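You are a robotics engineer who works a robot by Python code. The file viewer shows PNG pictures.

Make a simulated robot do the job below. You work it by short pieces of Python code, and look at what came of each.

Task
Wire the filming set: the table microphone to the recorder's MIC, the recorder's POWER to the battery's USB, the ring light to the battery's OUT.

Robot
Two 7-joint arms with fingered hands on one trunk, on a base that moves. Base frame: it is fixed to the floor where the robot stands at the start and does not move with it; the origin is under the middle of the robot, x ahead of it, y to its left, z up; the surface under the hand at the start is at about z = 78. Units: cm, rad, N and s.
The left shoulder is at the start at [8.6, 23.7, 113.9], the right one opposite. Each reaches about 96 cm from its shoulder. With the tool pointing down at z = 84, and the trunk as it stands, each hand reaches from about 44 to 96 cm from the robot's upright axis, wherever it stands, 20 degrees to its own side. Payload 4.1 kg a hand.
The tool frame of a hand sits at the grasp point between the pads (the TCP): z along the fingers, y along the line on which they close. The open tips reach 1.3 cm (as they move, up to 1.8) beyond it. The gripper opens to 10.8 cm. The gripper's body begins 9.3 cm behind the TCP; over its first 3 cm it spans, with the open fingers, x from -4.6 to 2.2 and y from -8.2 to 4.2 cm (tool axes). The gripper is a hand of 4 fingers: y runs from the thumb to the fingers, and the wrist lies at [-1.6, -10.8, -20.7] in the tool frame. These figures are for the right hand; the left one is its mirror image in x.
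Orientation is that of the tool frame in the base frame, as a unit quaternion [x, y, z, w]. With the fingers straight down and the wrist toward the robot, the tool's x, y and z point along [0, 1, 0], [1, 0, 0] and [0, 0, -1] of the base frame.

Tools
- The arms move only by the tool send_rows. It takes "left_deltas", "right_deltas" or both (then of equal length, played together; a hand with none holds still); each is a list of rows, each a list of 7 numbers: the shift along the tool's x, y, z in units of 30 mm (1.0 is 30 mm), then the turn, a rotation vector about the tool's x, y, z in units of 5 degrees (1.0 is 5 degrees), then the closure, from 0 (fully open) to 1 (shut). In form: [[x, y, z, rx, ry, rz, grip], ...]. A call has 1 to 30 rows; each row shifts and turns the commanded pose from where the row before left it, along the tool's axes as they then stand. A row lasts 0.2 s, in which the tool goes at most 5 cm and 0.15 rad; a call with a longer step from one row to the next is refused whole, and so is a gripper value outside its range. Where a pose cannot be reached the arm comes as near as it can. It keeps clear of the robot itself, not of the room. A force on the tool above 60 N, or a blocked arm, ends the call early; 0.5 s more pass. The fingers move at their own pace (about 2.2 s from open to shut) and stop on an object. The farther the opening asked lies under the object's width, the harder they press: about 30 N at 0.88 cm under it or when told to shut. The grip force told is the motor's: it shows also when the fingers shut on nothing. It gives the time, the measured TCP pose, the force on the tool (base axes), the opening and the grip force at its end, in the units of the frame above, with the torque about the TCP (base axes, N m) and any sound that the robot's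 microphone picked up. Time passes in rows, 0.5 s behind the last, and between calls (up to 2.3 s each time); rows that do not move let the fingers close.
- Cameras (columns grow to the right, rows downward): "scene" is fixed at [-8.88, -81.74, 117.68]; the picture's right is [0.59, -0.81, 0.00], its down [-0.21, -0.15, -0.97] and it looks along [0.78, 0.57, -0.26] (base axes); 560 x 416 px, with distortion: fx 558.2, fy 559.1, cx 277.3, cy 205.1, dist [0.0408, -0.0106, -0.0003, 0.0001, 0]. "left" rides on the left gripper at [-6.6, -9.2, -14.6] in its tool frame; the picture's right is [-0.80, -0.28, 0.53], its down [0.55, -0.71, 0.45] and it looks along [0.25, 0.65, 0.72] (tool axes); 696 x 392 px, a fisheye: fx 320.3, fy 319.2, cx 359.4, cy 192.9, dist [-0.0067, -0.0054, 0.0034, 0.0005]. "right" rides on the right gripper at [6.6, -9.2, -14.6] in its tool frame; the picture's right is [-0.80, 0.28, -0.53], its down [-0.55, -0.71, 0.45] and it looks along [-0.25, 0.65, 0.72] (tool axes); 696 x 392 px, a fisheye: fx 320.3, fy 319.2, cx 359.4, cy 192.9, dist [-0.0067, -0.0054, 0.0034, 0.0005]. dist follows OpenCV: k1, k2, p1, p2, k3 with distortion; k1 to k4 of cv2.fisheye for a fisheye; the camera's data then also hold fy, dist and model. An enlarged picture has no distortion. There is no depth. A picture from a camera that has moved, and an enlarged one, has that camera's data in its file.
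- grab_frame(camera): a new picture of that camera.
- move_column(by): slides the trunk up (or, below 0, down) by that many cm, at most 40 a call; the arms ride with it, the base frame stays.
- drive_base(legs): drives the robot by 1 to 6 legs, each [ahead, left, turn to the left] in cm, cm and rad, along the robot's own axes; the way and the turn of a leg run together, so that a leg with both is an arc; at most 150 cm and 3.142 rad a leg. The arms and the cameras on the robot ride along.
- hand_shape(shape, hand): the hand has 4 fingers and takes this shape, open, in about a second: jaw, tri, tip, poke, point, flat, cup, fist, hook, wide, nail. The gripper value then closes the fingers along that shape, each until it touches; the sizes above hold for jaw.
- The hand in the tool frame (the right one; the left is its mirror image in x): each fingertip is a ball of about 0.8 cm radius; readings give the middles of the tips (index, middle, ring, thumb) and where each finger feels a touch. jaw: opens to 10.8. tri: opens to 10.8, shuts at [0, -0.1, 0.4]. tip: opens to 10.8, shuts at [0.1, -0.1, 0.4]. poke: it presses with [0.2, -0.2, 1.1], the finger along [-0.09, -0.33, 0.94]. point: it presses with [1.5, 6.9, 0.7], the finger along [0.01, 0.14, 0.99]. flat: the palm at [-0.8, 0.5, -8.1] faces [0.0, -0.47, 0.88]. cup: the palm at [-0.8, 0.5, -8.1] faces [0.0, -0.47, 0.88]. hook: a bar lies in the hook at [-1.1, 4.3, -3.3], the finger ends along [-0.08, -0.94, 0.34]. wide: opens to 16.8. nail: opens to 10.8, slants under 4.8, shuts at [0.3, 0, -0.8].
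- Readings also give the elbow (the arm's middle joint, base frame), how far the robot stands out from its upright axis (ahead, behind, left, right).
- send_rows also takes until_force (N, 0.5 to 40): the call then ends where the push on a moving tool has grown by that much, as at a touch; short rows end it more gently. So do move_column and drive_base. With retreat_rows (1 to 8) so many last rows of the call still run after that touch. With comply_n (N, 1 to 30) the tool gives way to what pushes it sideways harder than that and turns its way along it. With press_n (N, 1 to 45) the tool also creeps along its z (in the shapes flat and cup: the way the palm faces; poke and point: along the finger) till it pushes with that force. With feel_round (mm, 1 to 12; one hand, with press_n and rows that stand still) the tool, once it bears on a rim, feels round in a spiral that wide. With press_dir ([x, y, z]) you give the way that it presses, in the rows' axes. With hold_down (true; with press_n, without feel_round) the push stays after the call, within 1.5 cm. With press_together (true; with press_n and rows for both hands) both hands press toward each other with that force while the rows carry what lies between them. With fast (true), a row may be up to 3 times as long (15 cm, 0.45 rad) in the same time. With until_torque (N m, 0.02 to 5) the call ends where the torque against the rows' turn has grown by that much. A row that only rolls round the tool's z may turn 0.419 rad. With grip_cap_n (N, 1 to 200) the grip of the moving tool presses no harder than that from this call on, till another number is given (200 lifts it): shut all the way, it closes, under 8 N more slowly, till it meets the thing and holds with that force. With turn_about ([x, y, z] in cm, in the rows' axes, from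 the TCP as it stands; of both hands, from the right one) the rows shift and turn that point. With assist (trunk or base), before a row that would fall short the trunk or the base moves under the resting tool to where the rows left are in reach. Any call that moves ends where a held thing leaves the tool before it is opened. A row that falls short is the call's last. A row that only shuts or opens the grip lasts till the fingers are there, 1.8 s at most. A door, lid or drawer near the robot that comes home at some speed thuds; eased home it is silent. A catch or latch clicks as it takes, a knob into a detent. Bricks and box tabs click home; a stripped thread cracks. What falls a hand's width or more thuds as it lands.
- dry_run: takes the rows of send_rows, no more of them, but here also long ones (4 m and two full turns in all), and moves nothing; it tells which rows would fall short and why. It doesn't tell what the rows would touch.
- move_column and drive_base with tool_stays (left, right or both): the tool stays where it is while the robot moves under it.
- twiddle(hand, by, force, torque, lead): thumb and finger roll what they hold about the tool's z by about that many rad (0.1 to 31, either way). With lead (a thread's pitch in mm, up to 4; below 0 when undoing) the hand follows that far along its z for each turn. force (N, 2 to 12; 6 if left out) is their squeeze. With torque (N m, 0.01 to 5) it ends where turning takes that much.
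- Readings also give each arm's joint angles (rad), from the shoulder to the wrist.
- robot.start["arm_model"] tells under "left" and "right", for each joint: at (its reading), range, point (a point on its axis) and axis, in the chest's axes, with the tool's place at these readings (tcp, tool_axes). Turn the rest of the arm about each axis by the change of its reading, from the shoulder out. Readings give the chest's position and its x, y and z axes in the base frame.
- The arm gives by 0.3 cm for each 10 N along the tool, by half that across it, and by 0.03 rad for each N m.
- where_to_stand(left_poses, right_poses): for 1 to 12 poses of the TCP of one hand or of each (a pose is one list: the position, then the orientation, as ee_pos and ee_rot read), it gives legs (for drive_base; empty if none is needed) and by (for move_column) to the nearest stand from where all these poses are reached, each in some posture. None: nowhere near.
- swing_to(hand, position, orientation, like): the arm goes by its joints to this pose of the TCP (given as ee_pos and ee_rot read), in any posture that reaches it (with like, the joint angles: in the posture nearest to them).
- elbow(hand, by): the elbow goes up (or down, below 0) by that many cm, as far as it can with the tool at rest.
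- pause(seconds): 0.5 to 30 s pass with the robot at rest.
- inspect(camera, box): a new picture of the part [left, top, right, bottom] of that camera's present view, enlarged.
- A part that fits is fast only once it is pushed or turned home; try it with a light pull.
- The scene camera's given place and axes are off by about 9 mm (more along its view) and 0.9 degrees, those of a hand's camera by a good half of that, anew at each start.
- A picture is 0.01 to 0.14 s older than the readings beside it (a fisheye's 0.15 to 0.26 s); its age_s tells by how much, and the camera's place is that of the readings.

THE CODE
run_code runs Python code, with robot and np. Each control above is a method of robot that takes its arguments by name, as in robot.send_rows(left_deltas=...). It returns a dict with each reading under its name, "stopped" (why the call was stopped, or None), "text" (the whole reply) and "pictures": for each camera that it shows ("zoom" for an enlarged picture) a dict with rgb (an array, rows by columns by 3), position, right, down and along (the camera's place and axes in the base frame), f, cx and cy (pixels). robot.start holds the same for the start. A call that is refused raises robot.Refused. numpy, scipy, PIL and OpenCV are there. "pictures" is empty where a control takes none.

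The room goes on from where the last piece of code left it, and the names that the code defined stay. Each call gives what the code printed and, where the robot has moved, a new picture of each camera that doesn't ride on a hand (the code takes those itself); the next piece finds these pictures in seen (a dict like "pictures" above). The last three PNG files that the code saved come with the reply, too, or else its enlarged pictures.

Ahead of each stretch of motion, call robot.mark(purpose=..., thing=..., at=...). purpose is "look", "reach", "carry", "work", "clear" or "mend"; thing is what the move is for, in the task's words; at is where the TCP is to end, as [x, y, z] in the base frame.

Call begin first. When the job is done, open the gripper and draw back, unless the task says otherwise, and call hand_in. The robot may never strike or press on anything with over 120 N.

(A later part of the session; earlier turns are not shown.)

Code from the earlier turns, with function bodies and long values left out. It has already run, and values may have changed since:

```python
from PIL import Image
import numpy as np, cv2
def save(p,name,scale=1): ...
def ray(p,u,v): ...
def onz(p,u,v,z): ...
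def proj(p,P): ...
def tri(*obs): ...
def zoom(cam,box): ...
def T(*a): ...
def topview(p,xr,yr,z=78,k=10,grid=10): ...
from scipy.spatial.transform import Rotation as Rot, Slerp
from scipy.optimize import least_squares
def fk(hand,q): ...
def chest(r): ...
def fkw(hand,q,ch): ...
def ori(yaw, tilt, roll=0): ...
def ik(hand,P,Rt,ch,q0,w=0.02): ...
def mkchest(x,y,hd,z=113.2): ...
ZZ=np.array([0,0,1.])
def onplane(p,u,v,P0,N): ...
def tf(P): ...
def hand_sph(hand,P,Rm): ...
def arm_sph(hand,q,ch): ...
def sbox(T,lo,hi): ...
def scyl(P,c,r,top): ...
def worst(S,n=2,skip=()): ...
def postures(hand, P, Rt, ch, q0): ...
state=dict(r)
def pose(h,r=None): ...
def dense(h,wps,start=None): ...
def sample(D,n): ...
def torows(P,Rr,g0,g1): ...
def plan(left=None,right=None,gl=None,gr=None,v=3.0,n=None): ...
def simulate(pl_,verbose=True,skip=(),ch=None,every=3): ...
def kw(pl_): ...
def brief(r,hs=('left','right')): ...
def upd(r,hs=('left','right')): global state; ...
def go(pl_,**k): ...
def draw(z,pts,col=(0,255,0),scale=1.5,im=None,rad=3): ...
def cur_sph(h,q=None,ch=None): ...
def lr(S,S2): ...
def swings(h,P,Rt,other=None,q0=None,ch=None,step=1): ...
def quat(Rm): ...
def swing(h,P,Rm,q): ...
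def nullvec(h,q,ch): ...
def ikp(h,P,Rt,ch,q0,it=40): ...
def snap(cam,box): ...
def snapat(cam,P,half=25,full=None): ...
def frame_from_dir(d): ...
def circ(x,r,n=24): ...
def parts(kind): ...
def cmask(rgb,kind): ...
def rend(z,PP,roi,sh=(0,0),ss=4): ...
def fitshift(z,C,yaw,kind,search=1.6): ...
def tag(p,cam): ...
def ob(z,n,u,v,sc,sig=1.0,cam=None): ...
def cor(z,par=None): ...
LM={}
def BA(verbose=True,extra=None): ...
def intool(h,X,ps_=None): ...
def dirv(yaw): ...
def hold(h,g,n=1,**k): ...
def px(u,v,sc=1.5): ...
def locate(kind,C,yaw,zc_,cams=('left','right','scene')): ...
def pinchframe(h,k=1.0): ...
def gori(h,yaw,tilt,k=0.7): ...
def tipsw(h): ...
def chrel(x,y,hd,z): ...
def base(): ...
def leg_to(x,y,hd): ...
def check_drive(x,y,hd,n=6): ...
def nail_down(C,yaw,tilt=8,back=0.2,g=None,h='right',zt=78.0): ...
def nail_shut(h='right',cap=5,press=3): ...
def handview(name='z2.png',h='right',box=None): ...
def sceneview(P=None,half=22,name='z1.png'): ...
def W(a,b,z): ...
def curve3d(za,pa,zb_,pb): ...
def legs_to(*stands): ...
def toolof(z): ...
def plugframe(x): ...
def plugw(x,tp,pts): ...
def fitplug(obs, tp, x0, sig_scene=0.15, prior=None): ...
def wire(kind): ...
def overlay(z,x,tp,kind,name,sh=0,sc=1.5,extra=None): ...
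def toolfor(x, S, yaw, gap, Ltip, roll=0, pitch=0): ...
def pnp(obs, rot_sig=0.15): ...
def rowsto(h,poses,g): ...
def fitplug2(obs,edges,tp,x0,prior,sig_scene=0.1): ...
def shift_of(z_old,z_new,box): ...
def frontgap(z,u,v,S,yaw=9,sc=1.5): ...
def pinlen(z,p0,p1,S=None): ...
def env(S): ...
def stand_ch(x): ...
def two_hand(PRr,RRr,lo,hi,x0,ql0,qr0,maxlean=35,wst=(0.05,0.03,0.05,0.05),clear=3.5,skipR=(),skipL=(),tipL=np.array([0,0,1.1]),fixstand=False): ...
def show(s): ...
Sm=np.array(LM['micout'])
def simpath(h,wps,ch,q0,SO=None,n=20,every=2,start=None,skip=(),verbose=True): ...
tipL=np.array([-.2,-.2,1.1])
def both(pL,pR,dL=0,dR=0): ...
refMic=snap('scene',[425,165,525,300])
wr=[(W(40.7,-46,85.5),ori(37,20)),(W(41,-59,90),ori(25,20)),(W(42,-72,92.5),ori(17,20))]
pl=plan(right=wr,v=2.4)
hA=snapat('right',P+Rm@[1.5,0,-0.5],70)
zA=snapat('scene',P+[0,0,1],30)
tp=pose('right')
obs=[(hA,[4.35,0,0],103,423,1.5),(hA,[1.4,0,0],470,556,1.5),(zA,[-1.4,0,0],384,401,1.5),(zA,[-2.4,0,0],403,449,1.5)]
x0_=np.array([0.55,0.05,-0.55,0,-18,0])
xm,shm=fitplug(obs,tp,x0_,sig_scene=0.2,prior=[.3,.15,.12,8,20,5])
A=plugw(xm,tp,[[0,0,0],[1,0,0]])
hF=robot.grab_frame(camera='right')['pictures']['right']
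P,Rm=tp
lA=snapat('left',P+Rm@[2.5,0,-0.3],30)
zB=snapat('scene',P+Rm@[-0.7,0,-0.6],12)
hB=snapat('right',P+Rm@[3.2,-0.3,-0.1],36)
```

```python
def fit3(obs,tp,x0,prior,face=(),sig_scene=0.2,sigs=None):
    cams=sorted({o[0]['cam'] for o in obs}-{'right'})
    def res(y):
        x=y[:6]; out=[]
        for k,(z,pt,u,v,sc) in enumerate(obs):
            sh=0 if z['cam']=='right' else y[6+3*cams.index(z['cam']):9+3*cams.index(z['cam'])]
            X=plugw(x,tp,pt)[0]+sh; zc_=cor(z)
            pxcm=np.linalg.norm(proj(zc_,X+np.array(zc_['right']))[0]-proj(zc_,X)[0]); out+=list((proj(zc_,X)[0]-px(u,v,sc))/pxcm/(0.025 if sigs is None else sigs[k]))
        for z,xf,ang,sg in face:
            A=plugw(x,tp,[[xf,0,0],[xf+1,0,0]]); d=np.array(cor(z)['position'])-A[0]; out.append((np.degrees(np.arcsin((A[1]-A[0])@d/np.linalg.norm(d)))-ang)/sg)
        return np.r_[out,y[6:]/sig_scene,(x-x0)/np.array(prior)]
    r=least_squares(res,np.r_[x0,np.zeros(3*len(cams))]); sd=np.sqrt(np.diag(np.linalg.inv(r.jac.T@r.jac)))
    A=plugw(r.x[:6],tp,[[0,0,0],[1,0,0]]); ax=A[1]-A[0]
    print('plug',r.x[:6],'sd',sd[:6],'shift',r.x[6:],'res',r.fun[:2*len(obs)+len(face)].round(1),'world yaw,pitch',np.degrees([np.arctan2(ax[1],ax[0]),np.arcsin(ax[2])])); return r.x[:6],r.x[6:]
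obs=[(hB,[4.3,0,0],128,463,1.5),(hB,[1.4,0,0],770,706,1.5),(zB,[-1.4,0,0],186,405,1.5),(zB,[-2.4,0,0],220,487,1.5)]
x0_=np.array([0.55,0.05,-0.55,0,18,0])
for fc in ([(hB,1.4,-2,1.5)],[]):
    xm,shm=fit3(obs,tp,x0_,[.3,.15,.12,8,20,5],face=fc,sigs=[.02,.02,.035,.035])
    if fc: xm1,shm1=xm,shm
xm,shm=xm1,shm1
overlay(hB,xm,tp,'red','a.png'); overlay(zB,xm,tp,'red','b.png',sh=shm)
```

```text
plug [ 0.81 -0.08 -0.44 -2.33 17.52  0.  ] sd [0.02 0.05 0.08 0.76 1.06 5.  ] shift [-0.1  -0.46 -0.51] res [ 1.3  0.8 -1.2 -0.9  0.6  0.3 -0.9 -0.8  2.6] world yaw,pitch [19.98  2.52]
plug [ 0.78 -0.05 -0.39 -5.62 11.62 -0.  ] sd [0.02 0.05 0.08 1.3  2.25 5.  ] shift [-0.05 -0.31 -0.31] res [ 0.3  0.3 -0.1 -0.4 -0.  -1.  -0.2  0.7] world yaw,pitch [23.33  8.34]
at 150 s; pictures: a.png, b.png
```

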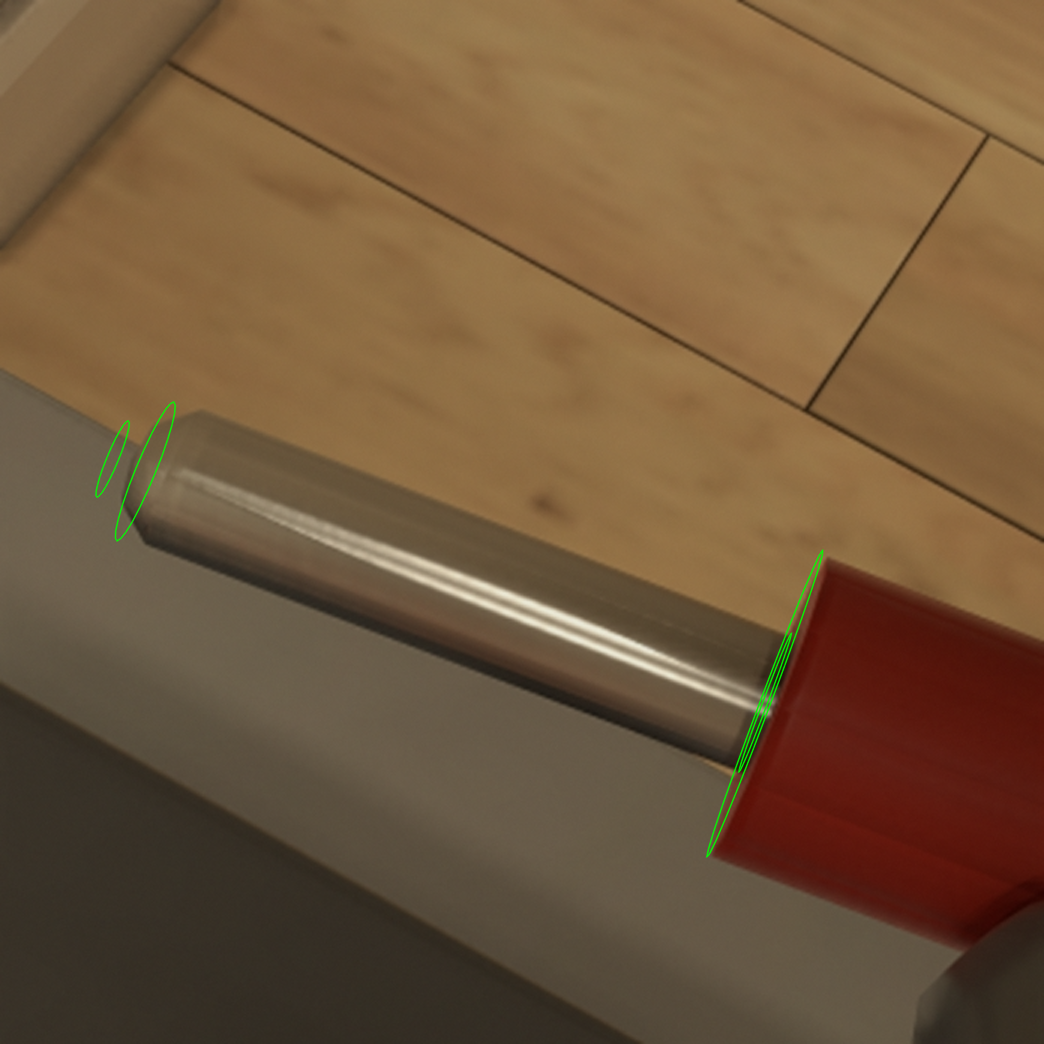

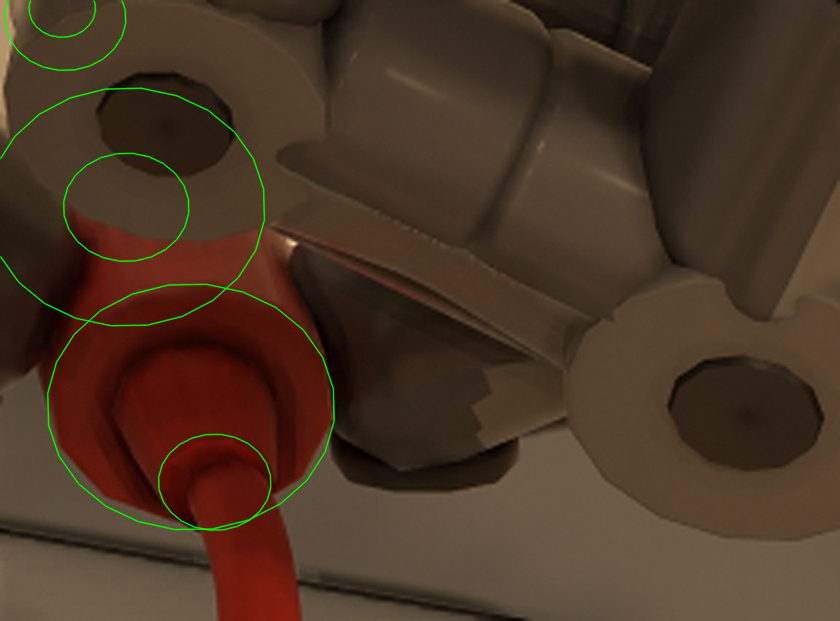

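```python
print(tp[0],toolof(hA)[0],toolof(hB)[0])
tp=toolof(hB)
for fc in ([],[(hB,1.4,-2,1.5)]):
    xm,shm=fit3(obs,tp,x0_,[.3,.15,.12,8,20,5],face=fc,sigs=[.02,.02,.035,.035])
hM=snapat('right',LM['micout'],45); 
Image.fromarray(draw(cor(hM),[LM['micout'],LM['micFL'],LM['micFR']])).save('a.png')
lM=snapat('left',W(77,-68.5,88),60); Image.fromarray(draw(cor(lM),[LM['micout'],LM['micFL'],LM['micFR'],W(79,-68.4,99.2)])).save('b.png')
```

```text
[ 61.08 -68.78  92.71] [ 60.96 -68.69  92.64] [ 61.24 -68.76  92.46]
plug [ 0.7  -0.01 -0.54 -5.84 11.31 -0.  ] sd [0.02 0.05 0.08 1.32 2.29 5.  ] shift [-0.02 -0.23 -0.2 ] res [ 0.9  0.5 -0.8 -0.5 -0.  -1.1 -0.1  0.8] world yaw,pitch [23.47  8.74]
plug [ 0.72 -0.04 -0.59 -2.5  17.3  -0.  ] sd [0.02 0.05 0.08 0.76 1.06 5.  ] shift [-0.08 -0.38 -0.4 ] res [ 1.8  0.9 -1.8 -0.9  0.6  0.3 -0.8 -0.7  2.8] world yaw,pitch [20.07  2.82]
at 150 s; pictures: a.png, b.png
```

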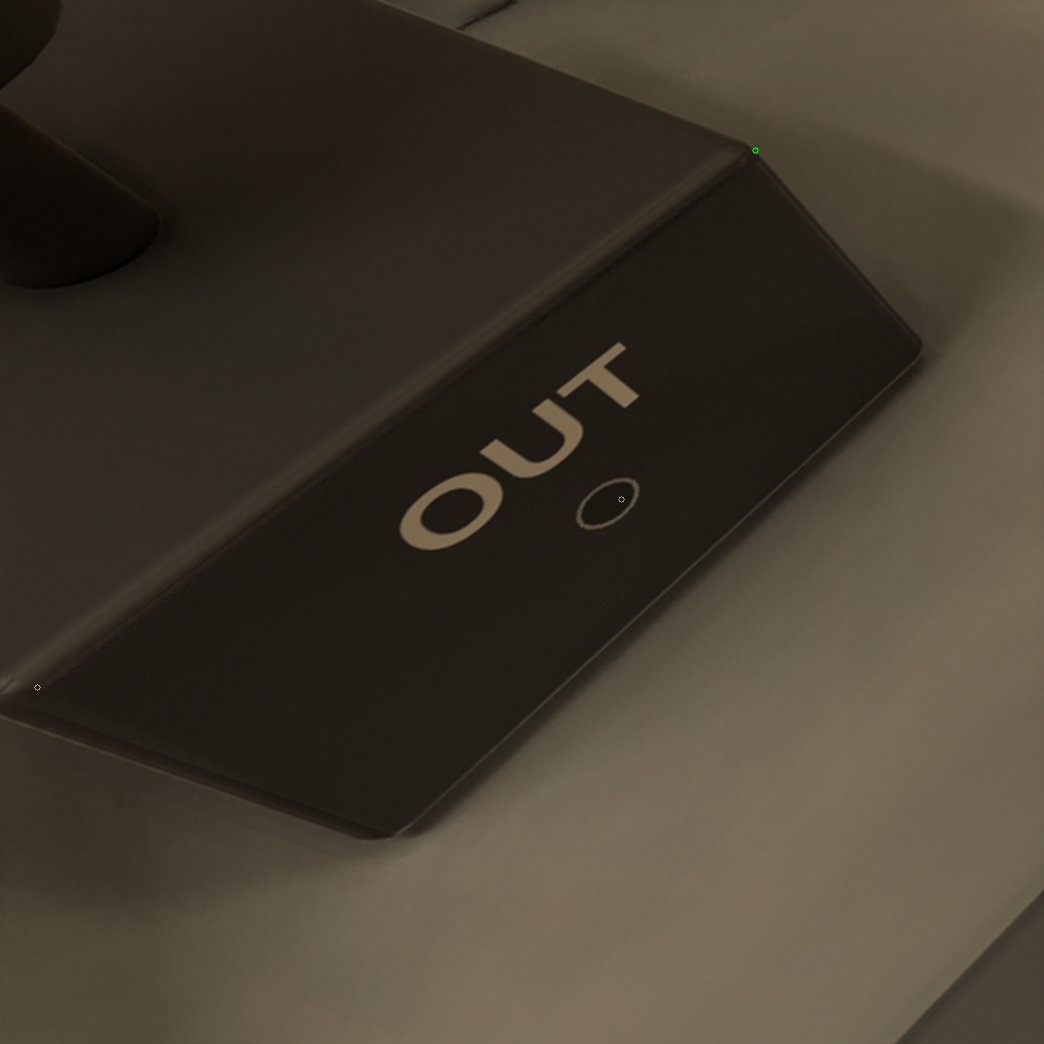

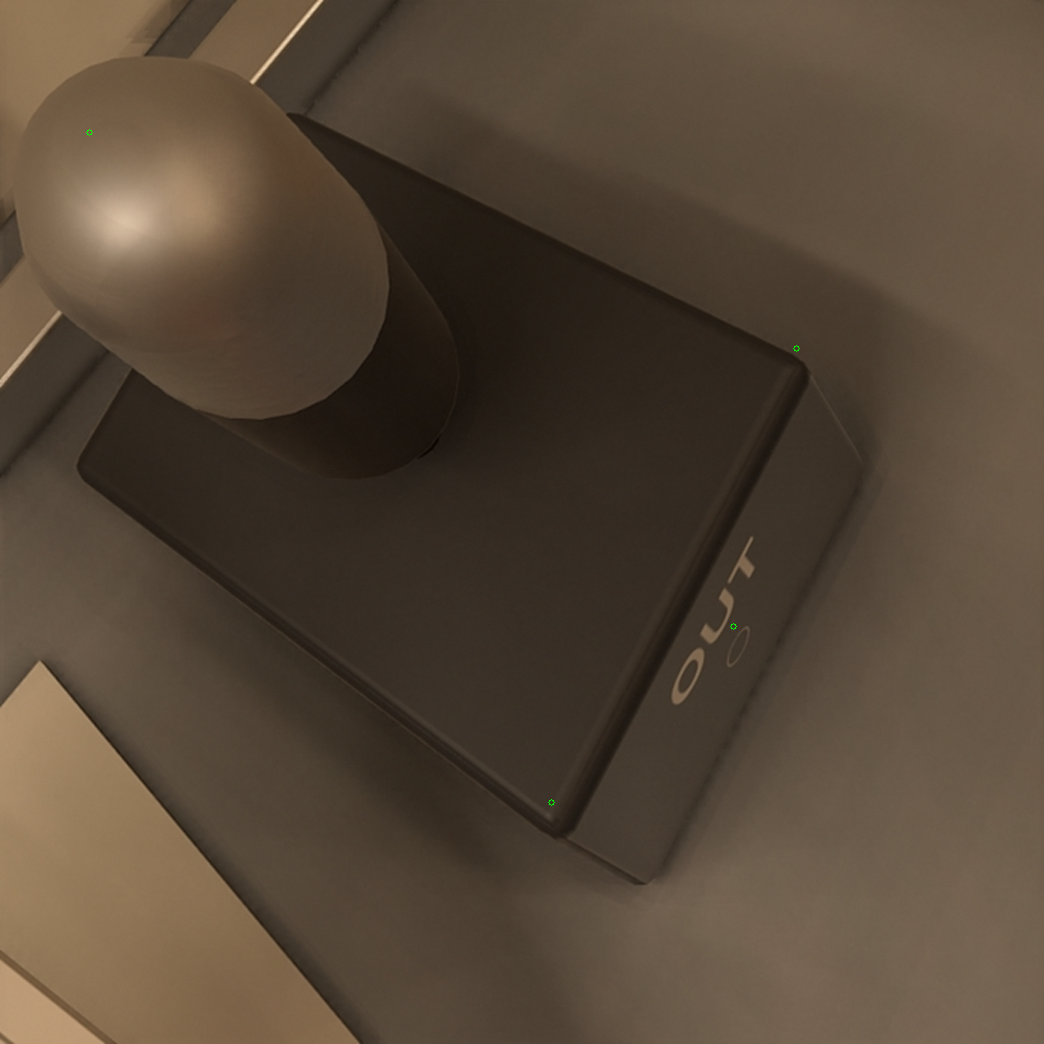

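```python
cl=cor(lM)
def yawof(z,p,q,zz): 
    a=onz(z,*px(*p),zz); b=onz(z,*px(*q),zz); return round(float(np.degrees(np.arctan2(*(b-a)[[1,0]]))),1)
print('left edge',yawof(cl,(540,828),(84,480),84.5),'right edge',yawof(cl,(790,354),(304,116),84.5),'front',yawof(cl,(806,378),(572,828),84.4)-90,'bottom',yawof(cl,(862,470),(657,875),78.1)-90)
print('right cam front bottom',yawof(cor(hM),(918,357),(402,832),78.15)-90)
print('dome',tf(onz(cl,*px(148,187),96.8)), 'tri',[ (tf(x[0]),x[1]) for x in [tri((cl,*px(148,187)),(cor(refMic),*px(452,88)))]])
print('sock',[(tf(x[0]),x[1]) for x in [tri((cl,*px(738,647)),(cor(hM),*px(608,504)),(cor(refMic),*px(405,540)))]], tf(onz(cor(hM),*px(608,504),80.82)), tf(onz(cl,*px(738,647),80.82)))
xg=np.array([0.72,-0.03,-0.57,-3,16.5,0])
for roll in (4,8):
    Pm_,Rm_=toolfor(xg,Sm,17.5,1.0,4.3,roll=roll); print(roll,tf(Pm_),worst(hand_sph('right',Pm_,Rm_),4))
    Pm2,_=toolfor(xg,Sm,17.5,-2.9,4.3,roll=roll); print('   home',worst(hand_sph('right',Pm2,Rm_),4))
```

```text
left edge 17.9 right edge 17.9 front 18.099999999999994 bottom 18.200000000000003
right cam front bottom 17.799999999999997
dome [ 78.99 -68.39  96.8 ] tri [(array([ 78.89, -68.49,  97.02]), [0.11, 0.11])]
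sock [(array([ 72.95, -69.27,  80.93]), [0.15, 0.13, 0.13])] [ 73.21 -69.28  80.82] [ 72.88 -69.15  80.82]
4 [ 67.36 -70.23  80.07] [(0.9, 'rec', 8), (2.3, 'table', 0), (4.0, 'card', 16), (5.1, 'micbase', 0)]
   home [(1.1, 'card', 17), (1.2, 'micbase', 0), (2.3, 'table', 0), (3.6, 'mic', 16)]
8 [ 67.35 -70.17  80.08] [(0.8, 'rec', 8), (2.1, 'table', 0), (4.8, 'card', 16), (5.1, 'micbase', 0)]
   home [(1.2, 'micbase', 0), (2.1, 'card', 17), (2.1, 'table', 0), (2.6, 'mic', 16)]
at 150 s; pictures: none, as the robot has not moved
```

```python
Sm=W(73.05,-69.27,80.82); YM=18.0
Pm_,Rm_=toolfor(xg,Sm,YM,1.0,4.3,roll=7)
wr=[(W(59,-76.5,92),ori(16,18,3)),(Pm_+W(-0.4,-1.0,8.5),Rm_)]
pl=plan(right=wr,v=1.9); simulate(pl,every=4)
go(pl,until_force=4)
zA=snap('scene',[360,170,560,416]); save(zA,'a.png',1.5)
P,Rm=pose('right')
hA=snapat('right',P+Rm@[3,0,0],70); overlay(hA,xg,toolof(hA),'red','b.png')
```

```text
0  r [ 61. -69.  93.] e0.0 elb[ 56. -86. 133.] [(7.6, 'knobs', 0), (7.7, 'rec', 0)] LR 14.8
4  r [ 67. -68.  92.] e0.0 elb[ 56. -86. 133.] [(6.5, 'knobs', 9), (7.4, 'rec', 0)] LR 11.2
8  r [ 73. -64.  91.] e0.0 elb[ 57. -83. 132.] [(6.1, 'rec', 0), (7.2, 'knobs', 7)] LR 7.1
12  r [ 77. -60.  89.] e0.0 elb[ 58. -79. 129.] [(5.1, 'rec', 7), (7.7, 'mic', 16)] LR 5.0
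13  r [ 77. -60.  89.] e0.0 elb[ 58. -79. 129.] [(5.0, 'rec', 7), (7.3, 'micbase', 0)] LR 5.0
q end {'right': array([ 1.36,  0.71, -1.74,  1.39, -2.08,  1.33, -0.42])}
t 158.6 stopped None base [8.38, -48.23, 0.152] chest z 131.28 out [80.7, 28.9, 30.3, 46.9]
right pos [77.18, -60.01, 88.36] rot [0.981, 0.12, 0.128, -0.087] F [0.3, 0.1, -0.1] T [0.02, 0.03, 0.01] w 0.91 gf 3.7 
   tips [0.16, 1.31, -0.7] [0.13, -1.28, -0.89] elb [57.56, -79.52, 129.11] q [1.353, 0.728, -1.73, 1.417, -2.087, 1.337, -0.408]
  >> right_touch: [[0.19, 0.72, -0.56], -, -, [0.05, -0.54, -0.71]]
  >> right joints allow a turn about the tool's z of: [4.014, -1.222]
  >> stops so far: 2
  err right [ 0.01 -0.26 -0.22] [0.14 0.23 0.01]
at 159 s; pictures: scene, a.png, b.png
```

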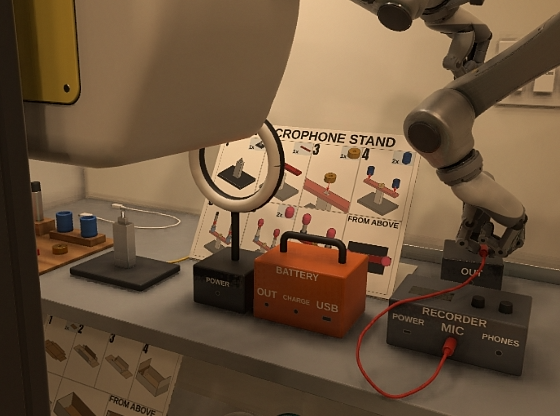

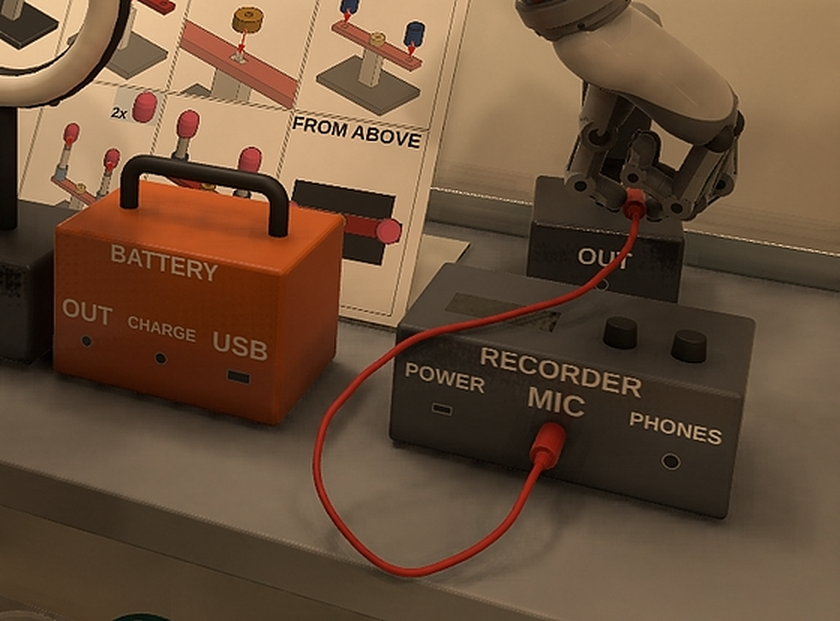

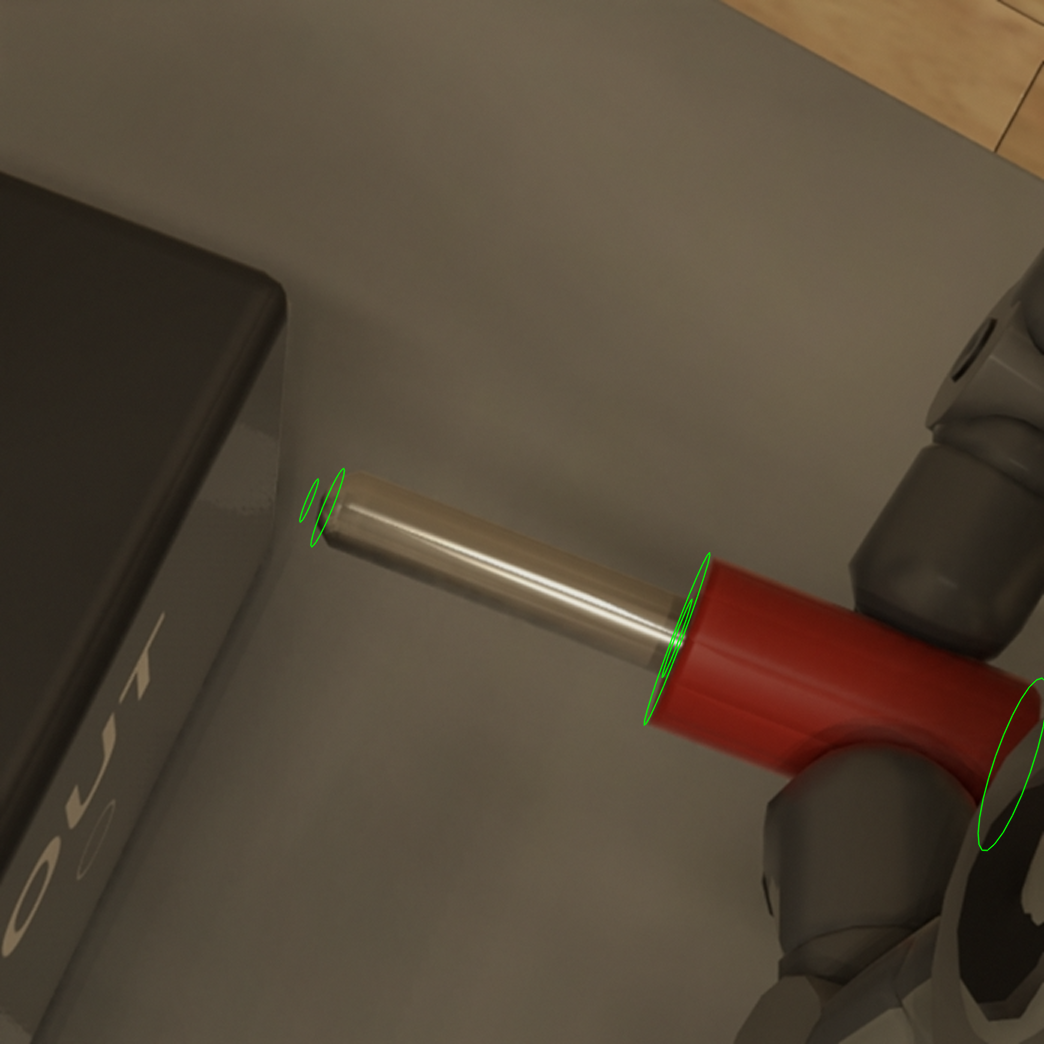

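```python
go(plan(right=[(Pm_+W(0,0,2),Rm_),(Pm_,Rm_)],n=10),until_force=3)
P,Rm=pose('right'); print(tf(P))
hA=snapat('right',Sm-1.8*dirv(YM),50); overlay(hA,xg,toolof(hA),'red','a.png',extra=[Sm])
lA=snapat('left',Sm-1.8*dirv(YM),26); overlay(lA,xg,toolof(hA),'red','b.png',extra=[Sm])
zA=snapat('scene',Sm-3*dirv(YM)+[0,0,2],28); overlay(zA,xg,toolof(hA),'red','c.png',extra=[Sm])
```

```text
t 162.4 stopped None base [8.38, -48.23, 0.152] chest z 131.28 out [80.7, 28.9, 30.3, 43.3]
right pos [77.44, -58.47, 80.14] rot [0.98, 0.121, 0.133, -0.086] F [0.3, -0.2, 0.4] T [-0.01, 0.01, 0.02] w 0.9 gf 3.7 
   tips [0.29, 1.19, -0.81] [0.2, -1.19, -0.92] elb [57.29, -75.82, 122.89] q [1.237, 0.585, -1.747, 1.211, -2.164, 1.244, -0.401]
  >> right_touch: [[-0.21, 0.81, -0.17], -, -, [-0.23, -0.63, -0.2]]
  >> right joints allow a turn about the tool's z of: [4.014, -1.047]
  >> stops so far: 2
  err right [0.03 0.23 0.06] [ 0.09 -0.37  0.07]
[ 67.34 -69.86  80.14]
at 162 s; pictures: scene, a.png, b.png, c.png
```

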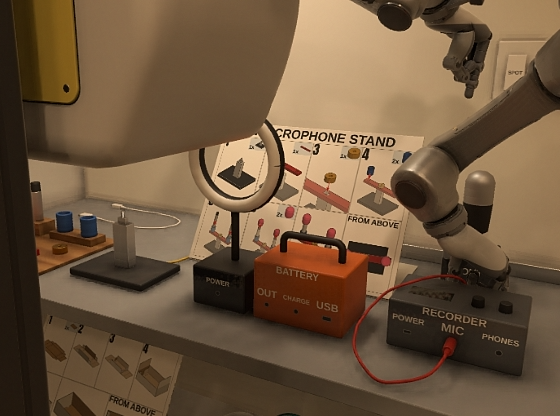

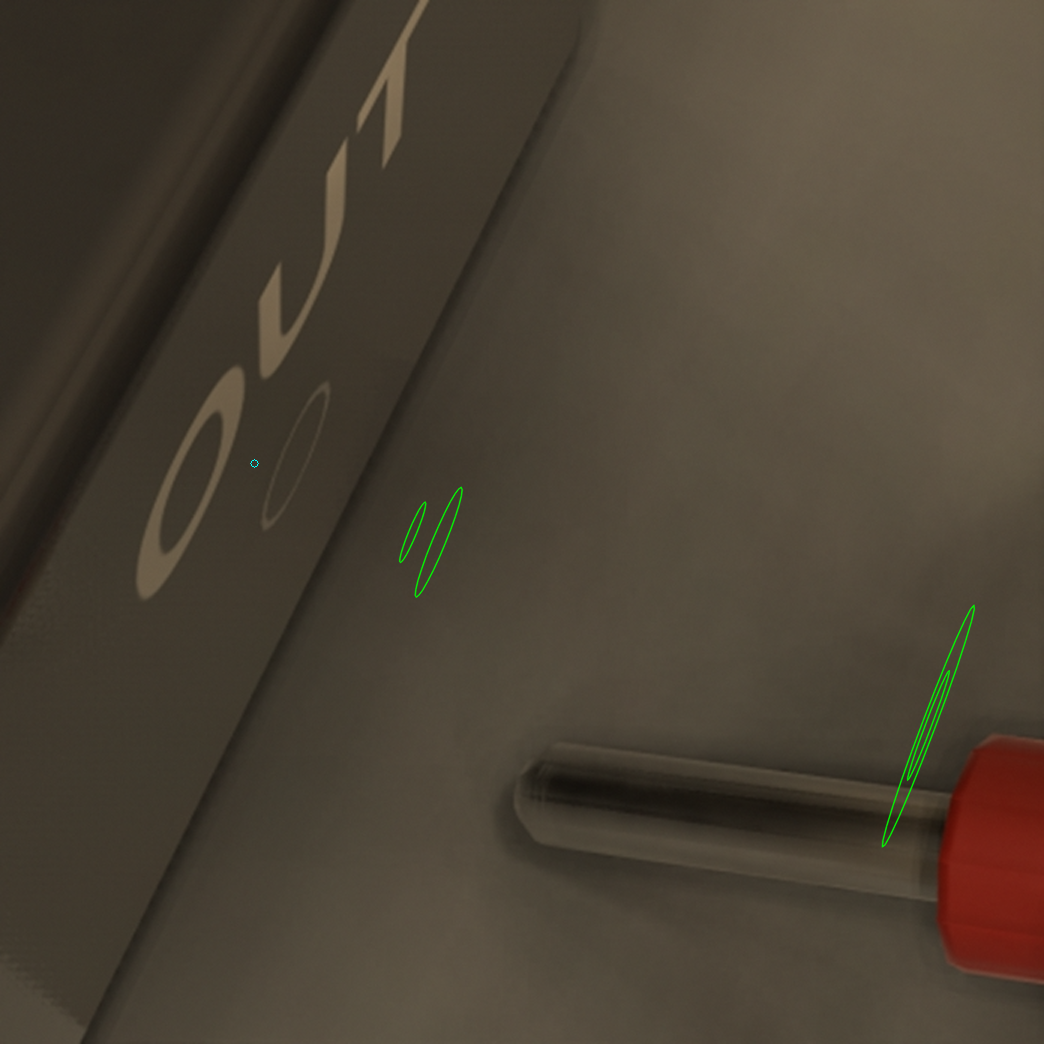

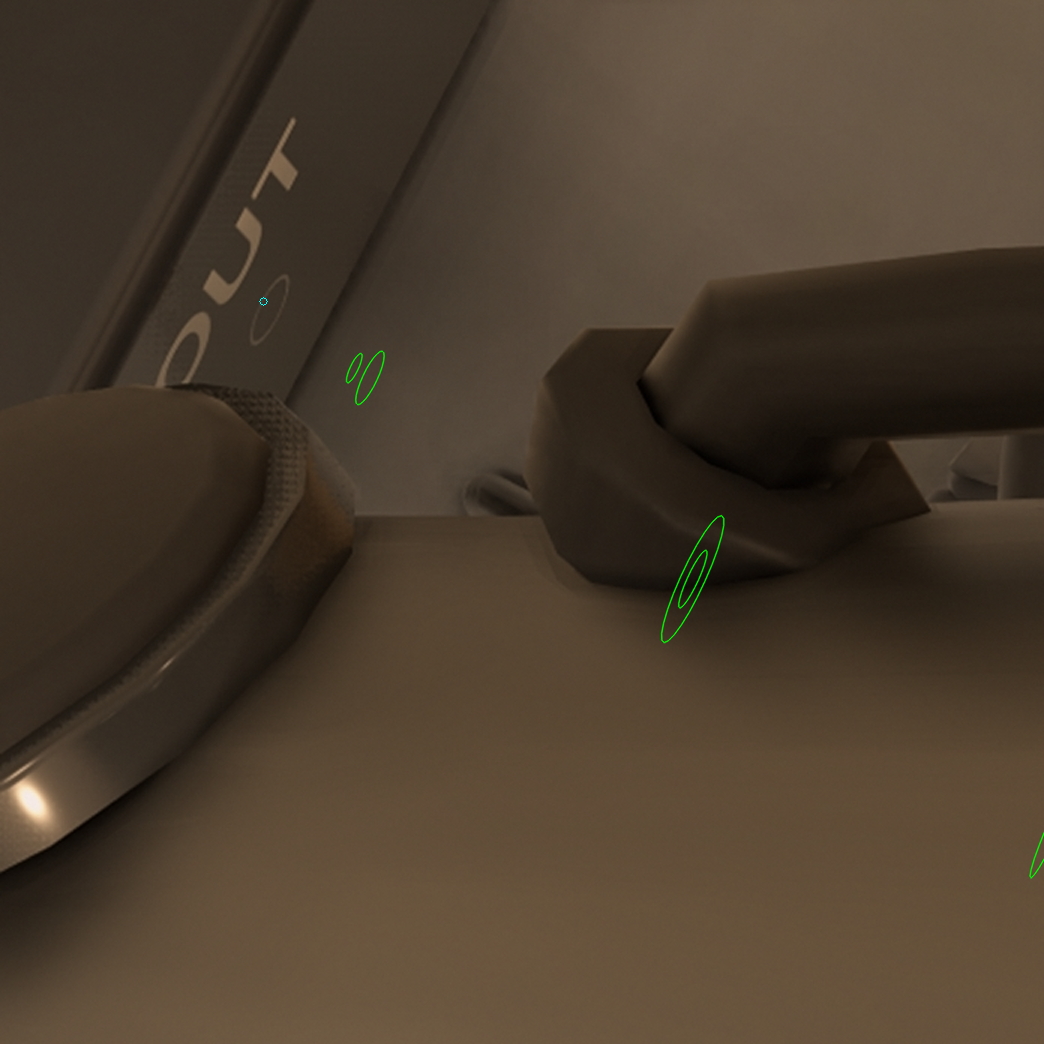

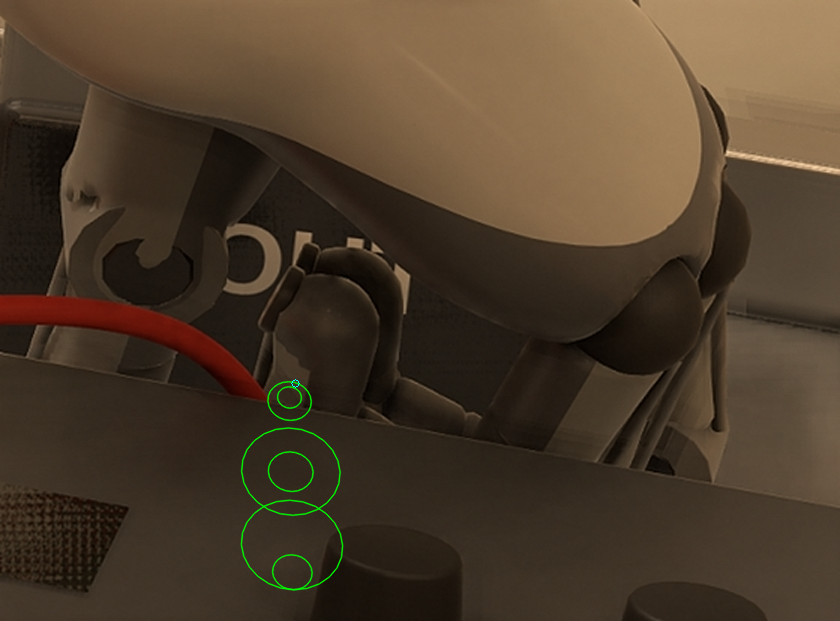

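```python
tp=toolof(hA)
T_,e=tri((cor(hA),*px(518,795)),(cor(lA),*px(468,492))); print('tip',tf(T_),e)
S_,e=tri((cor(hA),*px(296,456)),(cor(lA),*px(270,310))); print('socket',tf(S_),e)
hB=snapat('right',tp[0]+tp[1]@[1,0,0],70); save(hB,'a.png',1.5)
g=robot.grab_frame(camera='left')['pictures']['left']; save(g,'b.png',1.5)
pin_=tp[0]+tp[1]@[0.1,0,-0.5]; d=T_-pin_; print(np.linalg.norm(d),np.degrees([np.arctan2(d[1],d[0]),np.arcsin(d[2]/np.linalg.norm(d))]))
```

```text
tip [ 71.18 -69.12  78.5 ] [0.04, 0.04]
socket [ 72.81 -69.23  81.33] [0.04, 0.04]
4.643914477184801 [ 22.28 -27.78]
at 162 s; pictures: a.png, b.png
```

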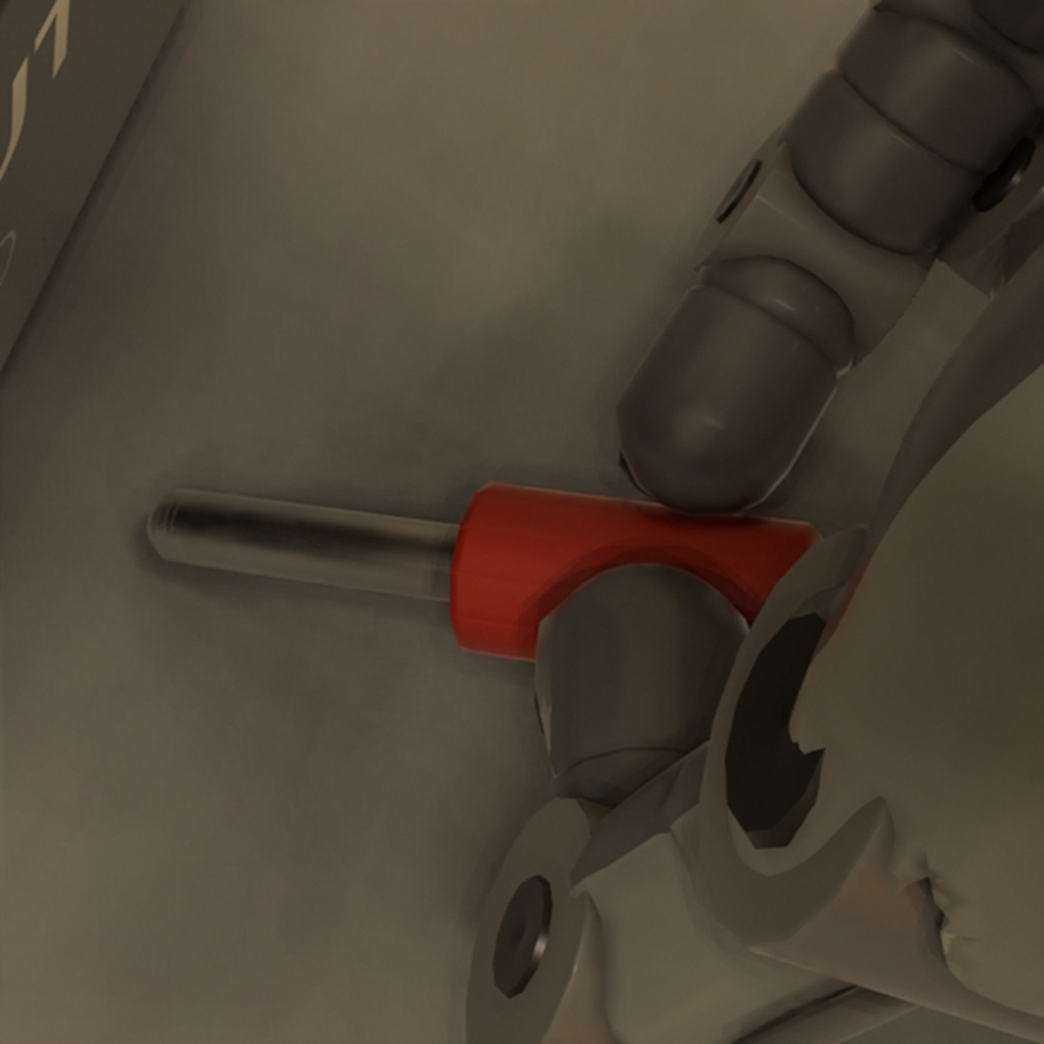

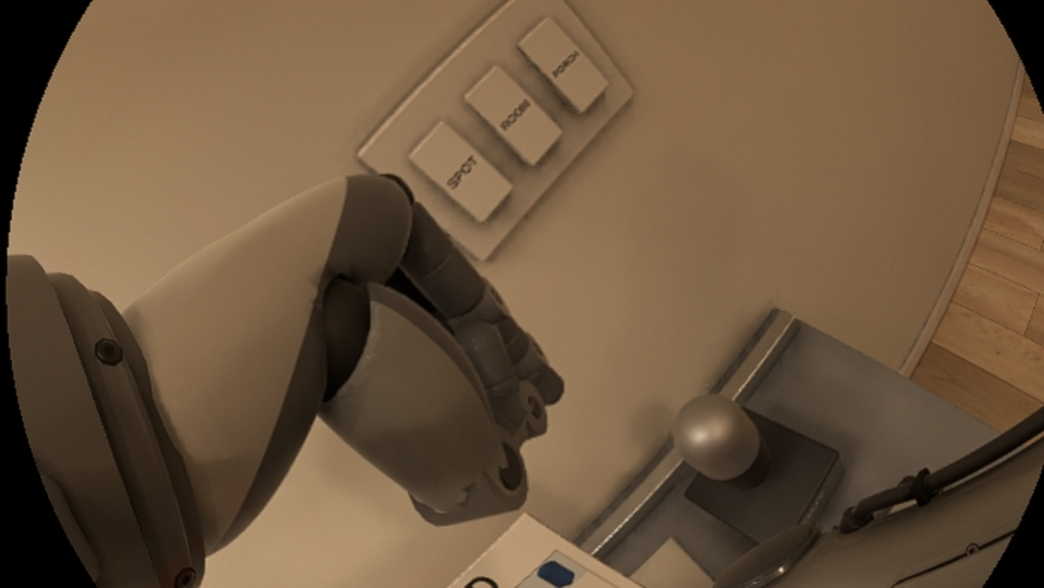

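```python
dome=W(79.0,-68.4,99.3)
def Rleft(yw,lean):
    y_=dirv(9+yw); R1=np.stack([np.cross(y_,-ZZ),y_,-ZZ],1); return R1@Rot.from_euler('x',-lean,degrees=True).as_matrix()
P,Rm=pose('right'); ch=chest(state); ql0=np.array(state['left_joint angles']); qr0=np.array(state['right_joint angles'])
lat=np.cross(ZZ,dirv(YM))
Pup=P+1.0*dirv(YM)-0.36*lat+[0,0,2.55]
Phome=P+3.9*dirv(YM)-0.1*lat
S1_=cur_sph('right',ik('right',Pup,Rm,ch,qr0,w=0.2)[0]); S2_=cur_sph('right',ik('right',Phome,Rm,ch,qr0,w=0.2)[0])
print('up',worst(S1_,3),'home',worst(S2_,3))
for yw,lean in ((-20,0),(0,0),(0,8),(15,0),(15,8),(30,8)):
    RL_=Rleft(yw,lean); PL_=dome-RL_@tipL
    q1,e1=ik('left',PL_+[0,0,3.5],RL_,ch,ql0,w=0.2); q2,e2=ik('left',PL_,RL_,ch,q1,w=0.2)
    print(yw,lean,round(e2,2),q2,'LR hover/up',lr(cur_sph('left',q1),S1_),'LR on/home',lr(cur_sph('left',q2),S2_),worst(cur_sph('left',q2),2,('mic',)),'cam',tf(cur_sph('left',q1)[16,:3]).round(1))
```

```text
up [(2.8, 'rec', 6), (4.0, 'micbase', 0), (4.7, 'table', 0)] home [(1.1, 'micbase', 0), (1.8, 'card', 17), (2.2, 'table', 0)]
-20 0 0.0 [ 1.55 -0.02 -1.65  0.72  1.22 -0.79  0.97] LR hover/up 5.8 LR on/home 4.1 [(6.5, 'card', 6), (8.0, 'wall', 8)] cam [ 68.3 -71.3 118.5]
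0 0 0.0 [ 1.56 -0.16 -1.69  0.54  1.19 -0.96  1.27] LR hover/up 6.1 LR on/home 4.6 [(6.5, 'card', 6), (8.1, 'wall', 1)] cam [ 70.  -74.8 118.5]
0 8 0.0 [ 1.56 -0.04 -1.78  0.83  0.94 -0.96  1.59] LR hover/up 4.3 LR on/home 2.1 [(6.5, 'card', 6), (8.8, 'wall', 1)] cam [ 67.9 -74.8 117.1]
15 0 0.8 [ 1.63 -0.29 -2.04  0.37  1.55 -0.99  1.46] LR hover/up 5.6 LR on/home 3.7 [(5.4, 'card', 7), (8.7, 'wall', 1)] cam [ 71.5 -76.5 118.5]
15 8 0.01 [ 1.56 -0.25 -1.81  0.48  1.08 -1.08  1.62] LR hover/up 3.7 LR on/home 1.5 [(6.0, 'card', 7), (8.8, 'wall', 1)] cam [ 69.9 -77.4 117.1]
30 8 1.77 [ 1.64 -0.35 -2.23  0.37  1.55 -1.11  1.79] LR hover/up 2.3 LR on/home 0.4 [(4.7, 'card', 7), (10.1, 'wall', 1)] cam [ 71.2 -78.3 117.4]
at 162 s; pictures: none, as the robot has not moved
```

```python
def pair(S,S2):
    d=np.linalg.norm(S[:,None,:3]-S2[None,:,:3],axis=2)-S[:,None,3]-S2[None,:,3]; i,j=np.unravel_index(d.argmin(),d.shape); return round(float(d.min()),1),int(i),int(j)
Rh=ori(18,24,4); Ph=Sm-3.6*dirv(YM)-Rh@[0.25,0,-0.72]; S3_=cur_sph('right',ik('right',Ph,Rh,ch,qr0,w=0.2)[0]); print('relief push home',worst(S3_,4))
Ph0=Ph-1.3*dirv(YM); print('relief push start',worst(hand_sph('right',Ph0,Rh),3))
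for yw in (-15,-30,-45,-60):
  for lean in (-12,-6,0):
    RL_=Rleft(yw,lean); PL_=dome-RL_@tipL
    q1,e1=ik('left',PL_+[0,0,3.5],RL_,ch,ql0,w=0.2); q2,e2=ik('left',PL_,RL_,ch,q1,w=0.2)
    print(yw,lean,round(e2,2),q2.round(2),'up',pair(cur_sph('left',q1),S1_),'home',pair(cur_sph('left',q2),S2_),pair(cur_sph('left',q2),S3_),worst(cur_sph('left',q2),1,('mic',)),'cam',tf(cur_sph('left',q1)[16,:3]).round(1))
```

```text
relief push home [(1.8, 'rec', 8), (2.3, 'table', 0), (2.9, 'micbase', 0), (4.0, 'card', 16)]
relief push start [(0.6, 'rec', 8), (2.3, 'table', 0), (4.2, 'micbase', 0)]
-15 -12 2.09 [ 1.59 -0.19 -1.67  0.37  1.57 -0.9   0.72] up (5.4, 9, 17) home (3.6, 9, 17) (6.8, 9, 16) [(5.8, 'card', 6)] cam [ 70.1 -72.  119.9]
-15 -6 0.59 [ 1.59 -0.2  -1.73  0.37  1.55 -0.85  0.76] up (6.1, 9, 17) home (4.2, 9, 17) (7.4, 9, 16) [(6.4, 'card', 6)] cam [ 70.  -72.5 119.3]
-15 0 0.0 [ 1.55 -0.04 -1.67  0.71  1.19 -0.83  1.07] up (5.9, 9, 17) home (4.2, 9, 17) (7.4, 9, 16) [(6.5, 'card', 6)] cam [ 68.6 -72.2 118.5]
-30 -12 2.25 [ 1.58 -0.17 -1.55  0.37  1.57 -0.87  0.39] up (5.3, 9, 17) home (3.3, 9, 17) (6.7, 9, 16) [(6.3, 'card', 6)] cam [ 68.9 -70.  119.7]
-30 -6 0.68 [ 1.57 -0.17 -1.58  0.37  1.56 -0.81  0.4 ] up (6.0, 9, 17) home (3.9, 9, 17) (7.3, 9, 16) [(6.7, 'card', 6)] cam [ 69.1 -70.1 119.3]
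-30 0 0.0 [ 1.53 -0.01 -1.59  0.71  1.29 -0.74  0.71] up (5.8, 9, 17) home (4.0, 9, 17) (7.4, 9, 16) [(6.7, 'card', 6)] cam [ 68.  -69.4 118.5]
-45 -12 2.69 [ 1.56 -0.15 -1.42  0.37  1.57 -0.87  0.05] up (5.1, 9, 17) home (3.0, 9, 17) (6.6, 9, 17) [(6.7, 'card', 10)] cam [ 68.  -67.7 119.5]
-45 -6 1.2 [ 1.55 -0.14 -1.4   0.37  1.57 -0.82  0.03] up (5.7, 9, 17) home (3.5, 9, 17) (7.1, 9, 16) [(6.5, 'card', 10)] cam [ 68.4 -67.3 119.1]
-45 0 0.0 [ 1.5  -0.05 -1.39  0.56  1.46 -0.75  0.15] up (5.9, 9, 17) home (3.9, 9, 17) (7.5, 9, 16) [(6.3, 'card', 10)] cam [ 68.1 -66.6 118.5]
-60 -12 3.37 [ 1.54 -0.14 -1.29  0.37  1.58 -0.9  -0.28] up (4.9, 9, 17) home (2.8, 9, 17) (6.3, 9, 17) [(6.2, 'card', 10)] cam [ 67.3 -65.2 119.2]
-60 -6 2.09 [ 1.52 -0.13 -1.23  0.37  1.58 -0.86 -0.33] up (5.4, 9, 17) home (3.1, 9, 17) (6.8, 9, 16) [(5.9, 'card', 10)] cam [ 67.8 -64.5 118.8]
-60 0 0.87 [ 1.5  -0.11 -1.16  0.37  1.58 -0.82 -0.39] up (5.9, 9, 17) home (3.5, 9, 17) (7.3, 9, 16) [(5.5, 'card', 10)] cam [ 68.4 -63.6 118.3]
at 162 s; pictures: none, as the robot has not moved
```

```python
RLm=Rleft(-10,2); PLm=dome-RLm@tipL
pl=both(plan(left=[(PLm+[0,0,3.5],RLm)],gl=0.,n=8),plan(right=[(P+[0,0,1.6]+0.2*dirv(YM),Rm),(Pup,Rm)],n=8))
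d=robot.dry_run(**kw(pl)); print(d['text'][:80])
assert d['text'].startswith('every')
robot.mark(purpose='carry',thing='red plug to the microphone OUT, left hand to steady the microphone',at=[float(x) for x in Pup])
go(pl)
hA=snapat('right',Sm-2.0*dirv(YM),55); save(hA,'a.png',1.5)
lA=snapat('left',Sm-1.8*dirv(YM),30); save(lA,'b.png',1.5)
```

```text
every row is in reach
left fingertips at the last pose, as now bent (base frame)
t 165.2 stopped None base [8.38, -48.23, 0.152] chest z 131.65 out [83.5, 28.9, 31.7, 43.7]
left pos [88.99, -55.02, 103.95] rot [0.713, 0.701, 0.013, 0.014] F [0.4, -0.6, 0.3] T [-0.03, 0.0, -0.02] w 0.05 gf 0.0 
   tips [-0.3, 0.11, 0.26] [-0.58, -0.33, -4.46] elb [51.18, -31.15, 131.29] q [1.625, 0.03, -1.714, 0.869, 1.14, -0.895, 1.293]
right pos [78.57, -58.39, 82.78] rot [0.98, 0.121, 0.133, -0.086] F [0.5, -0.2, -0.2] T [0.0, -0.03, -0.01] w 0.91 gf 3.0 
   tips [0.29, 1.19, -0.81] [0.24, -1.11, -0.85] elb [57.58, -76.09, 124.52] q [1.271, 0.606, -1.735, 1.223, -2.138, 1.264, -0.429]
  >> right_touch: [[-0.19, 0.8, -0.23], -, -, [-0.35, -0.63, -0.21]]
  >> left joints allow a turn about the tool's z of: [0.698, -0.349]
  >> right joints allow a turn about the tool's z of: [0.524, -1.047]
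  >> stops so far: 2
  err left [ 0.1  -0.02  0.04] [-0.07 -0.19  0.03]
  err right [0.07 0.11 0.09] [0. 0. 0.]
at 165 s; pictures: scene, a.png, b.png
```

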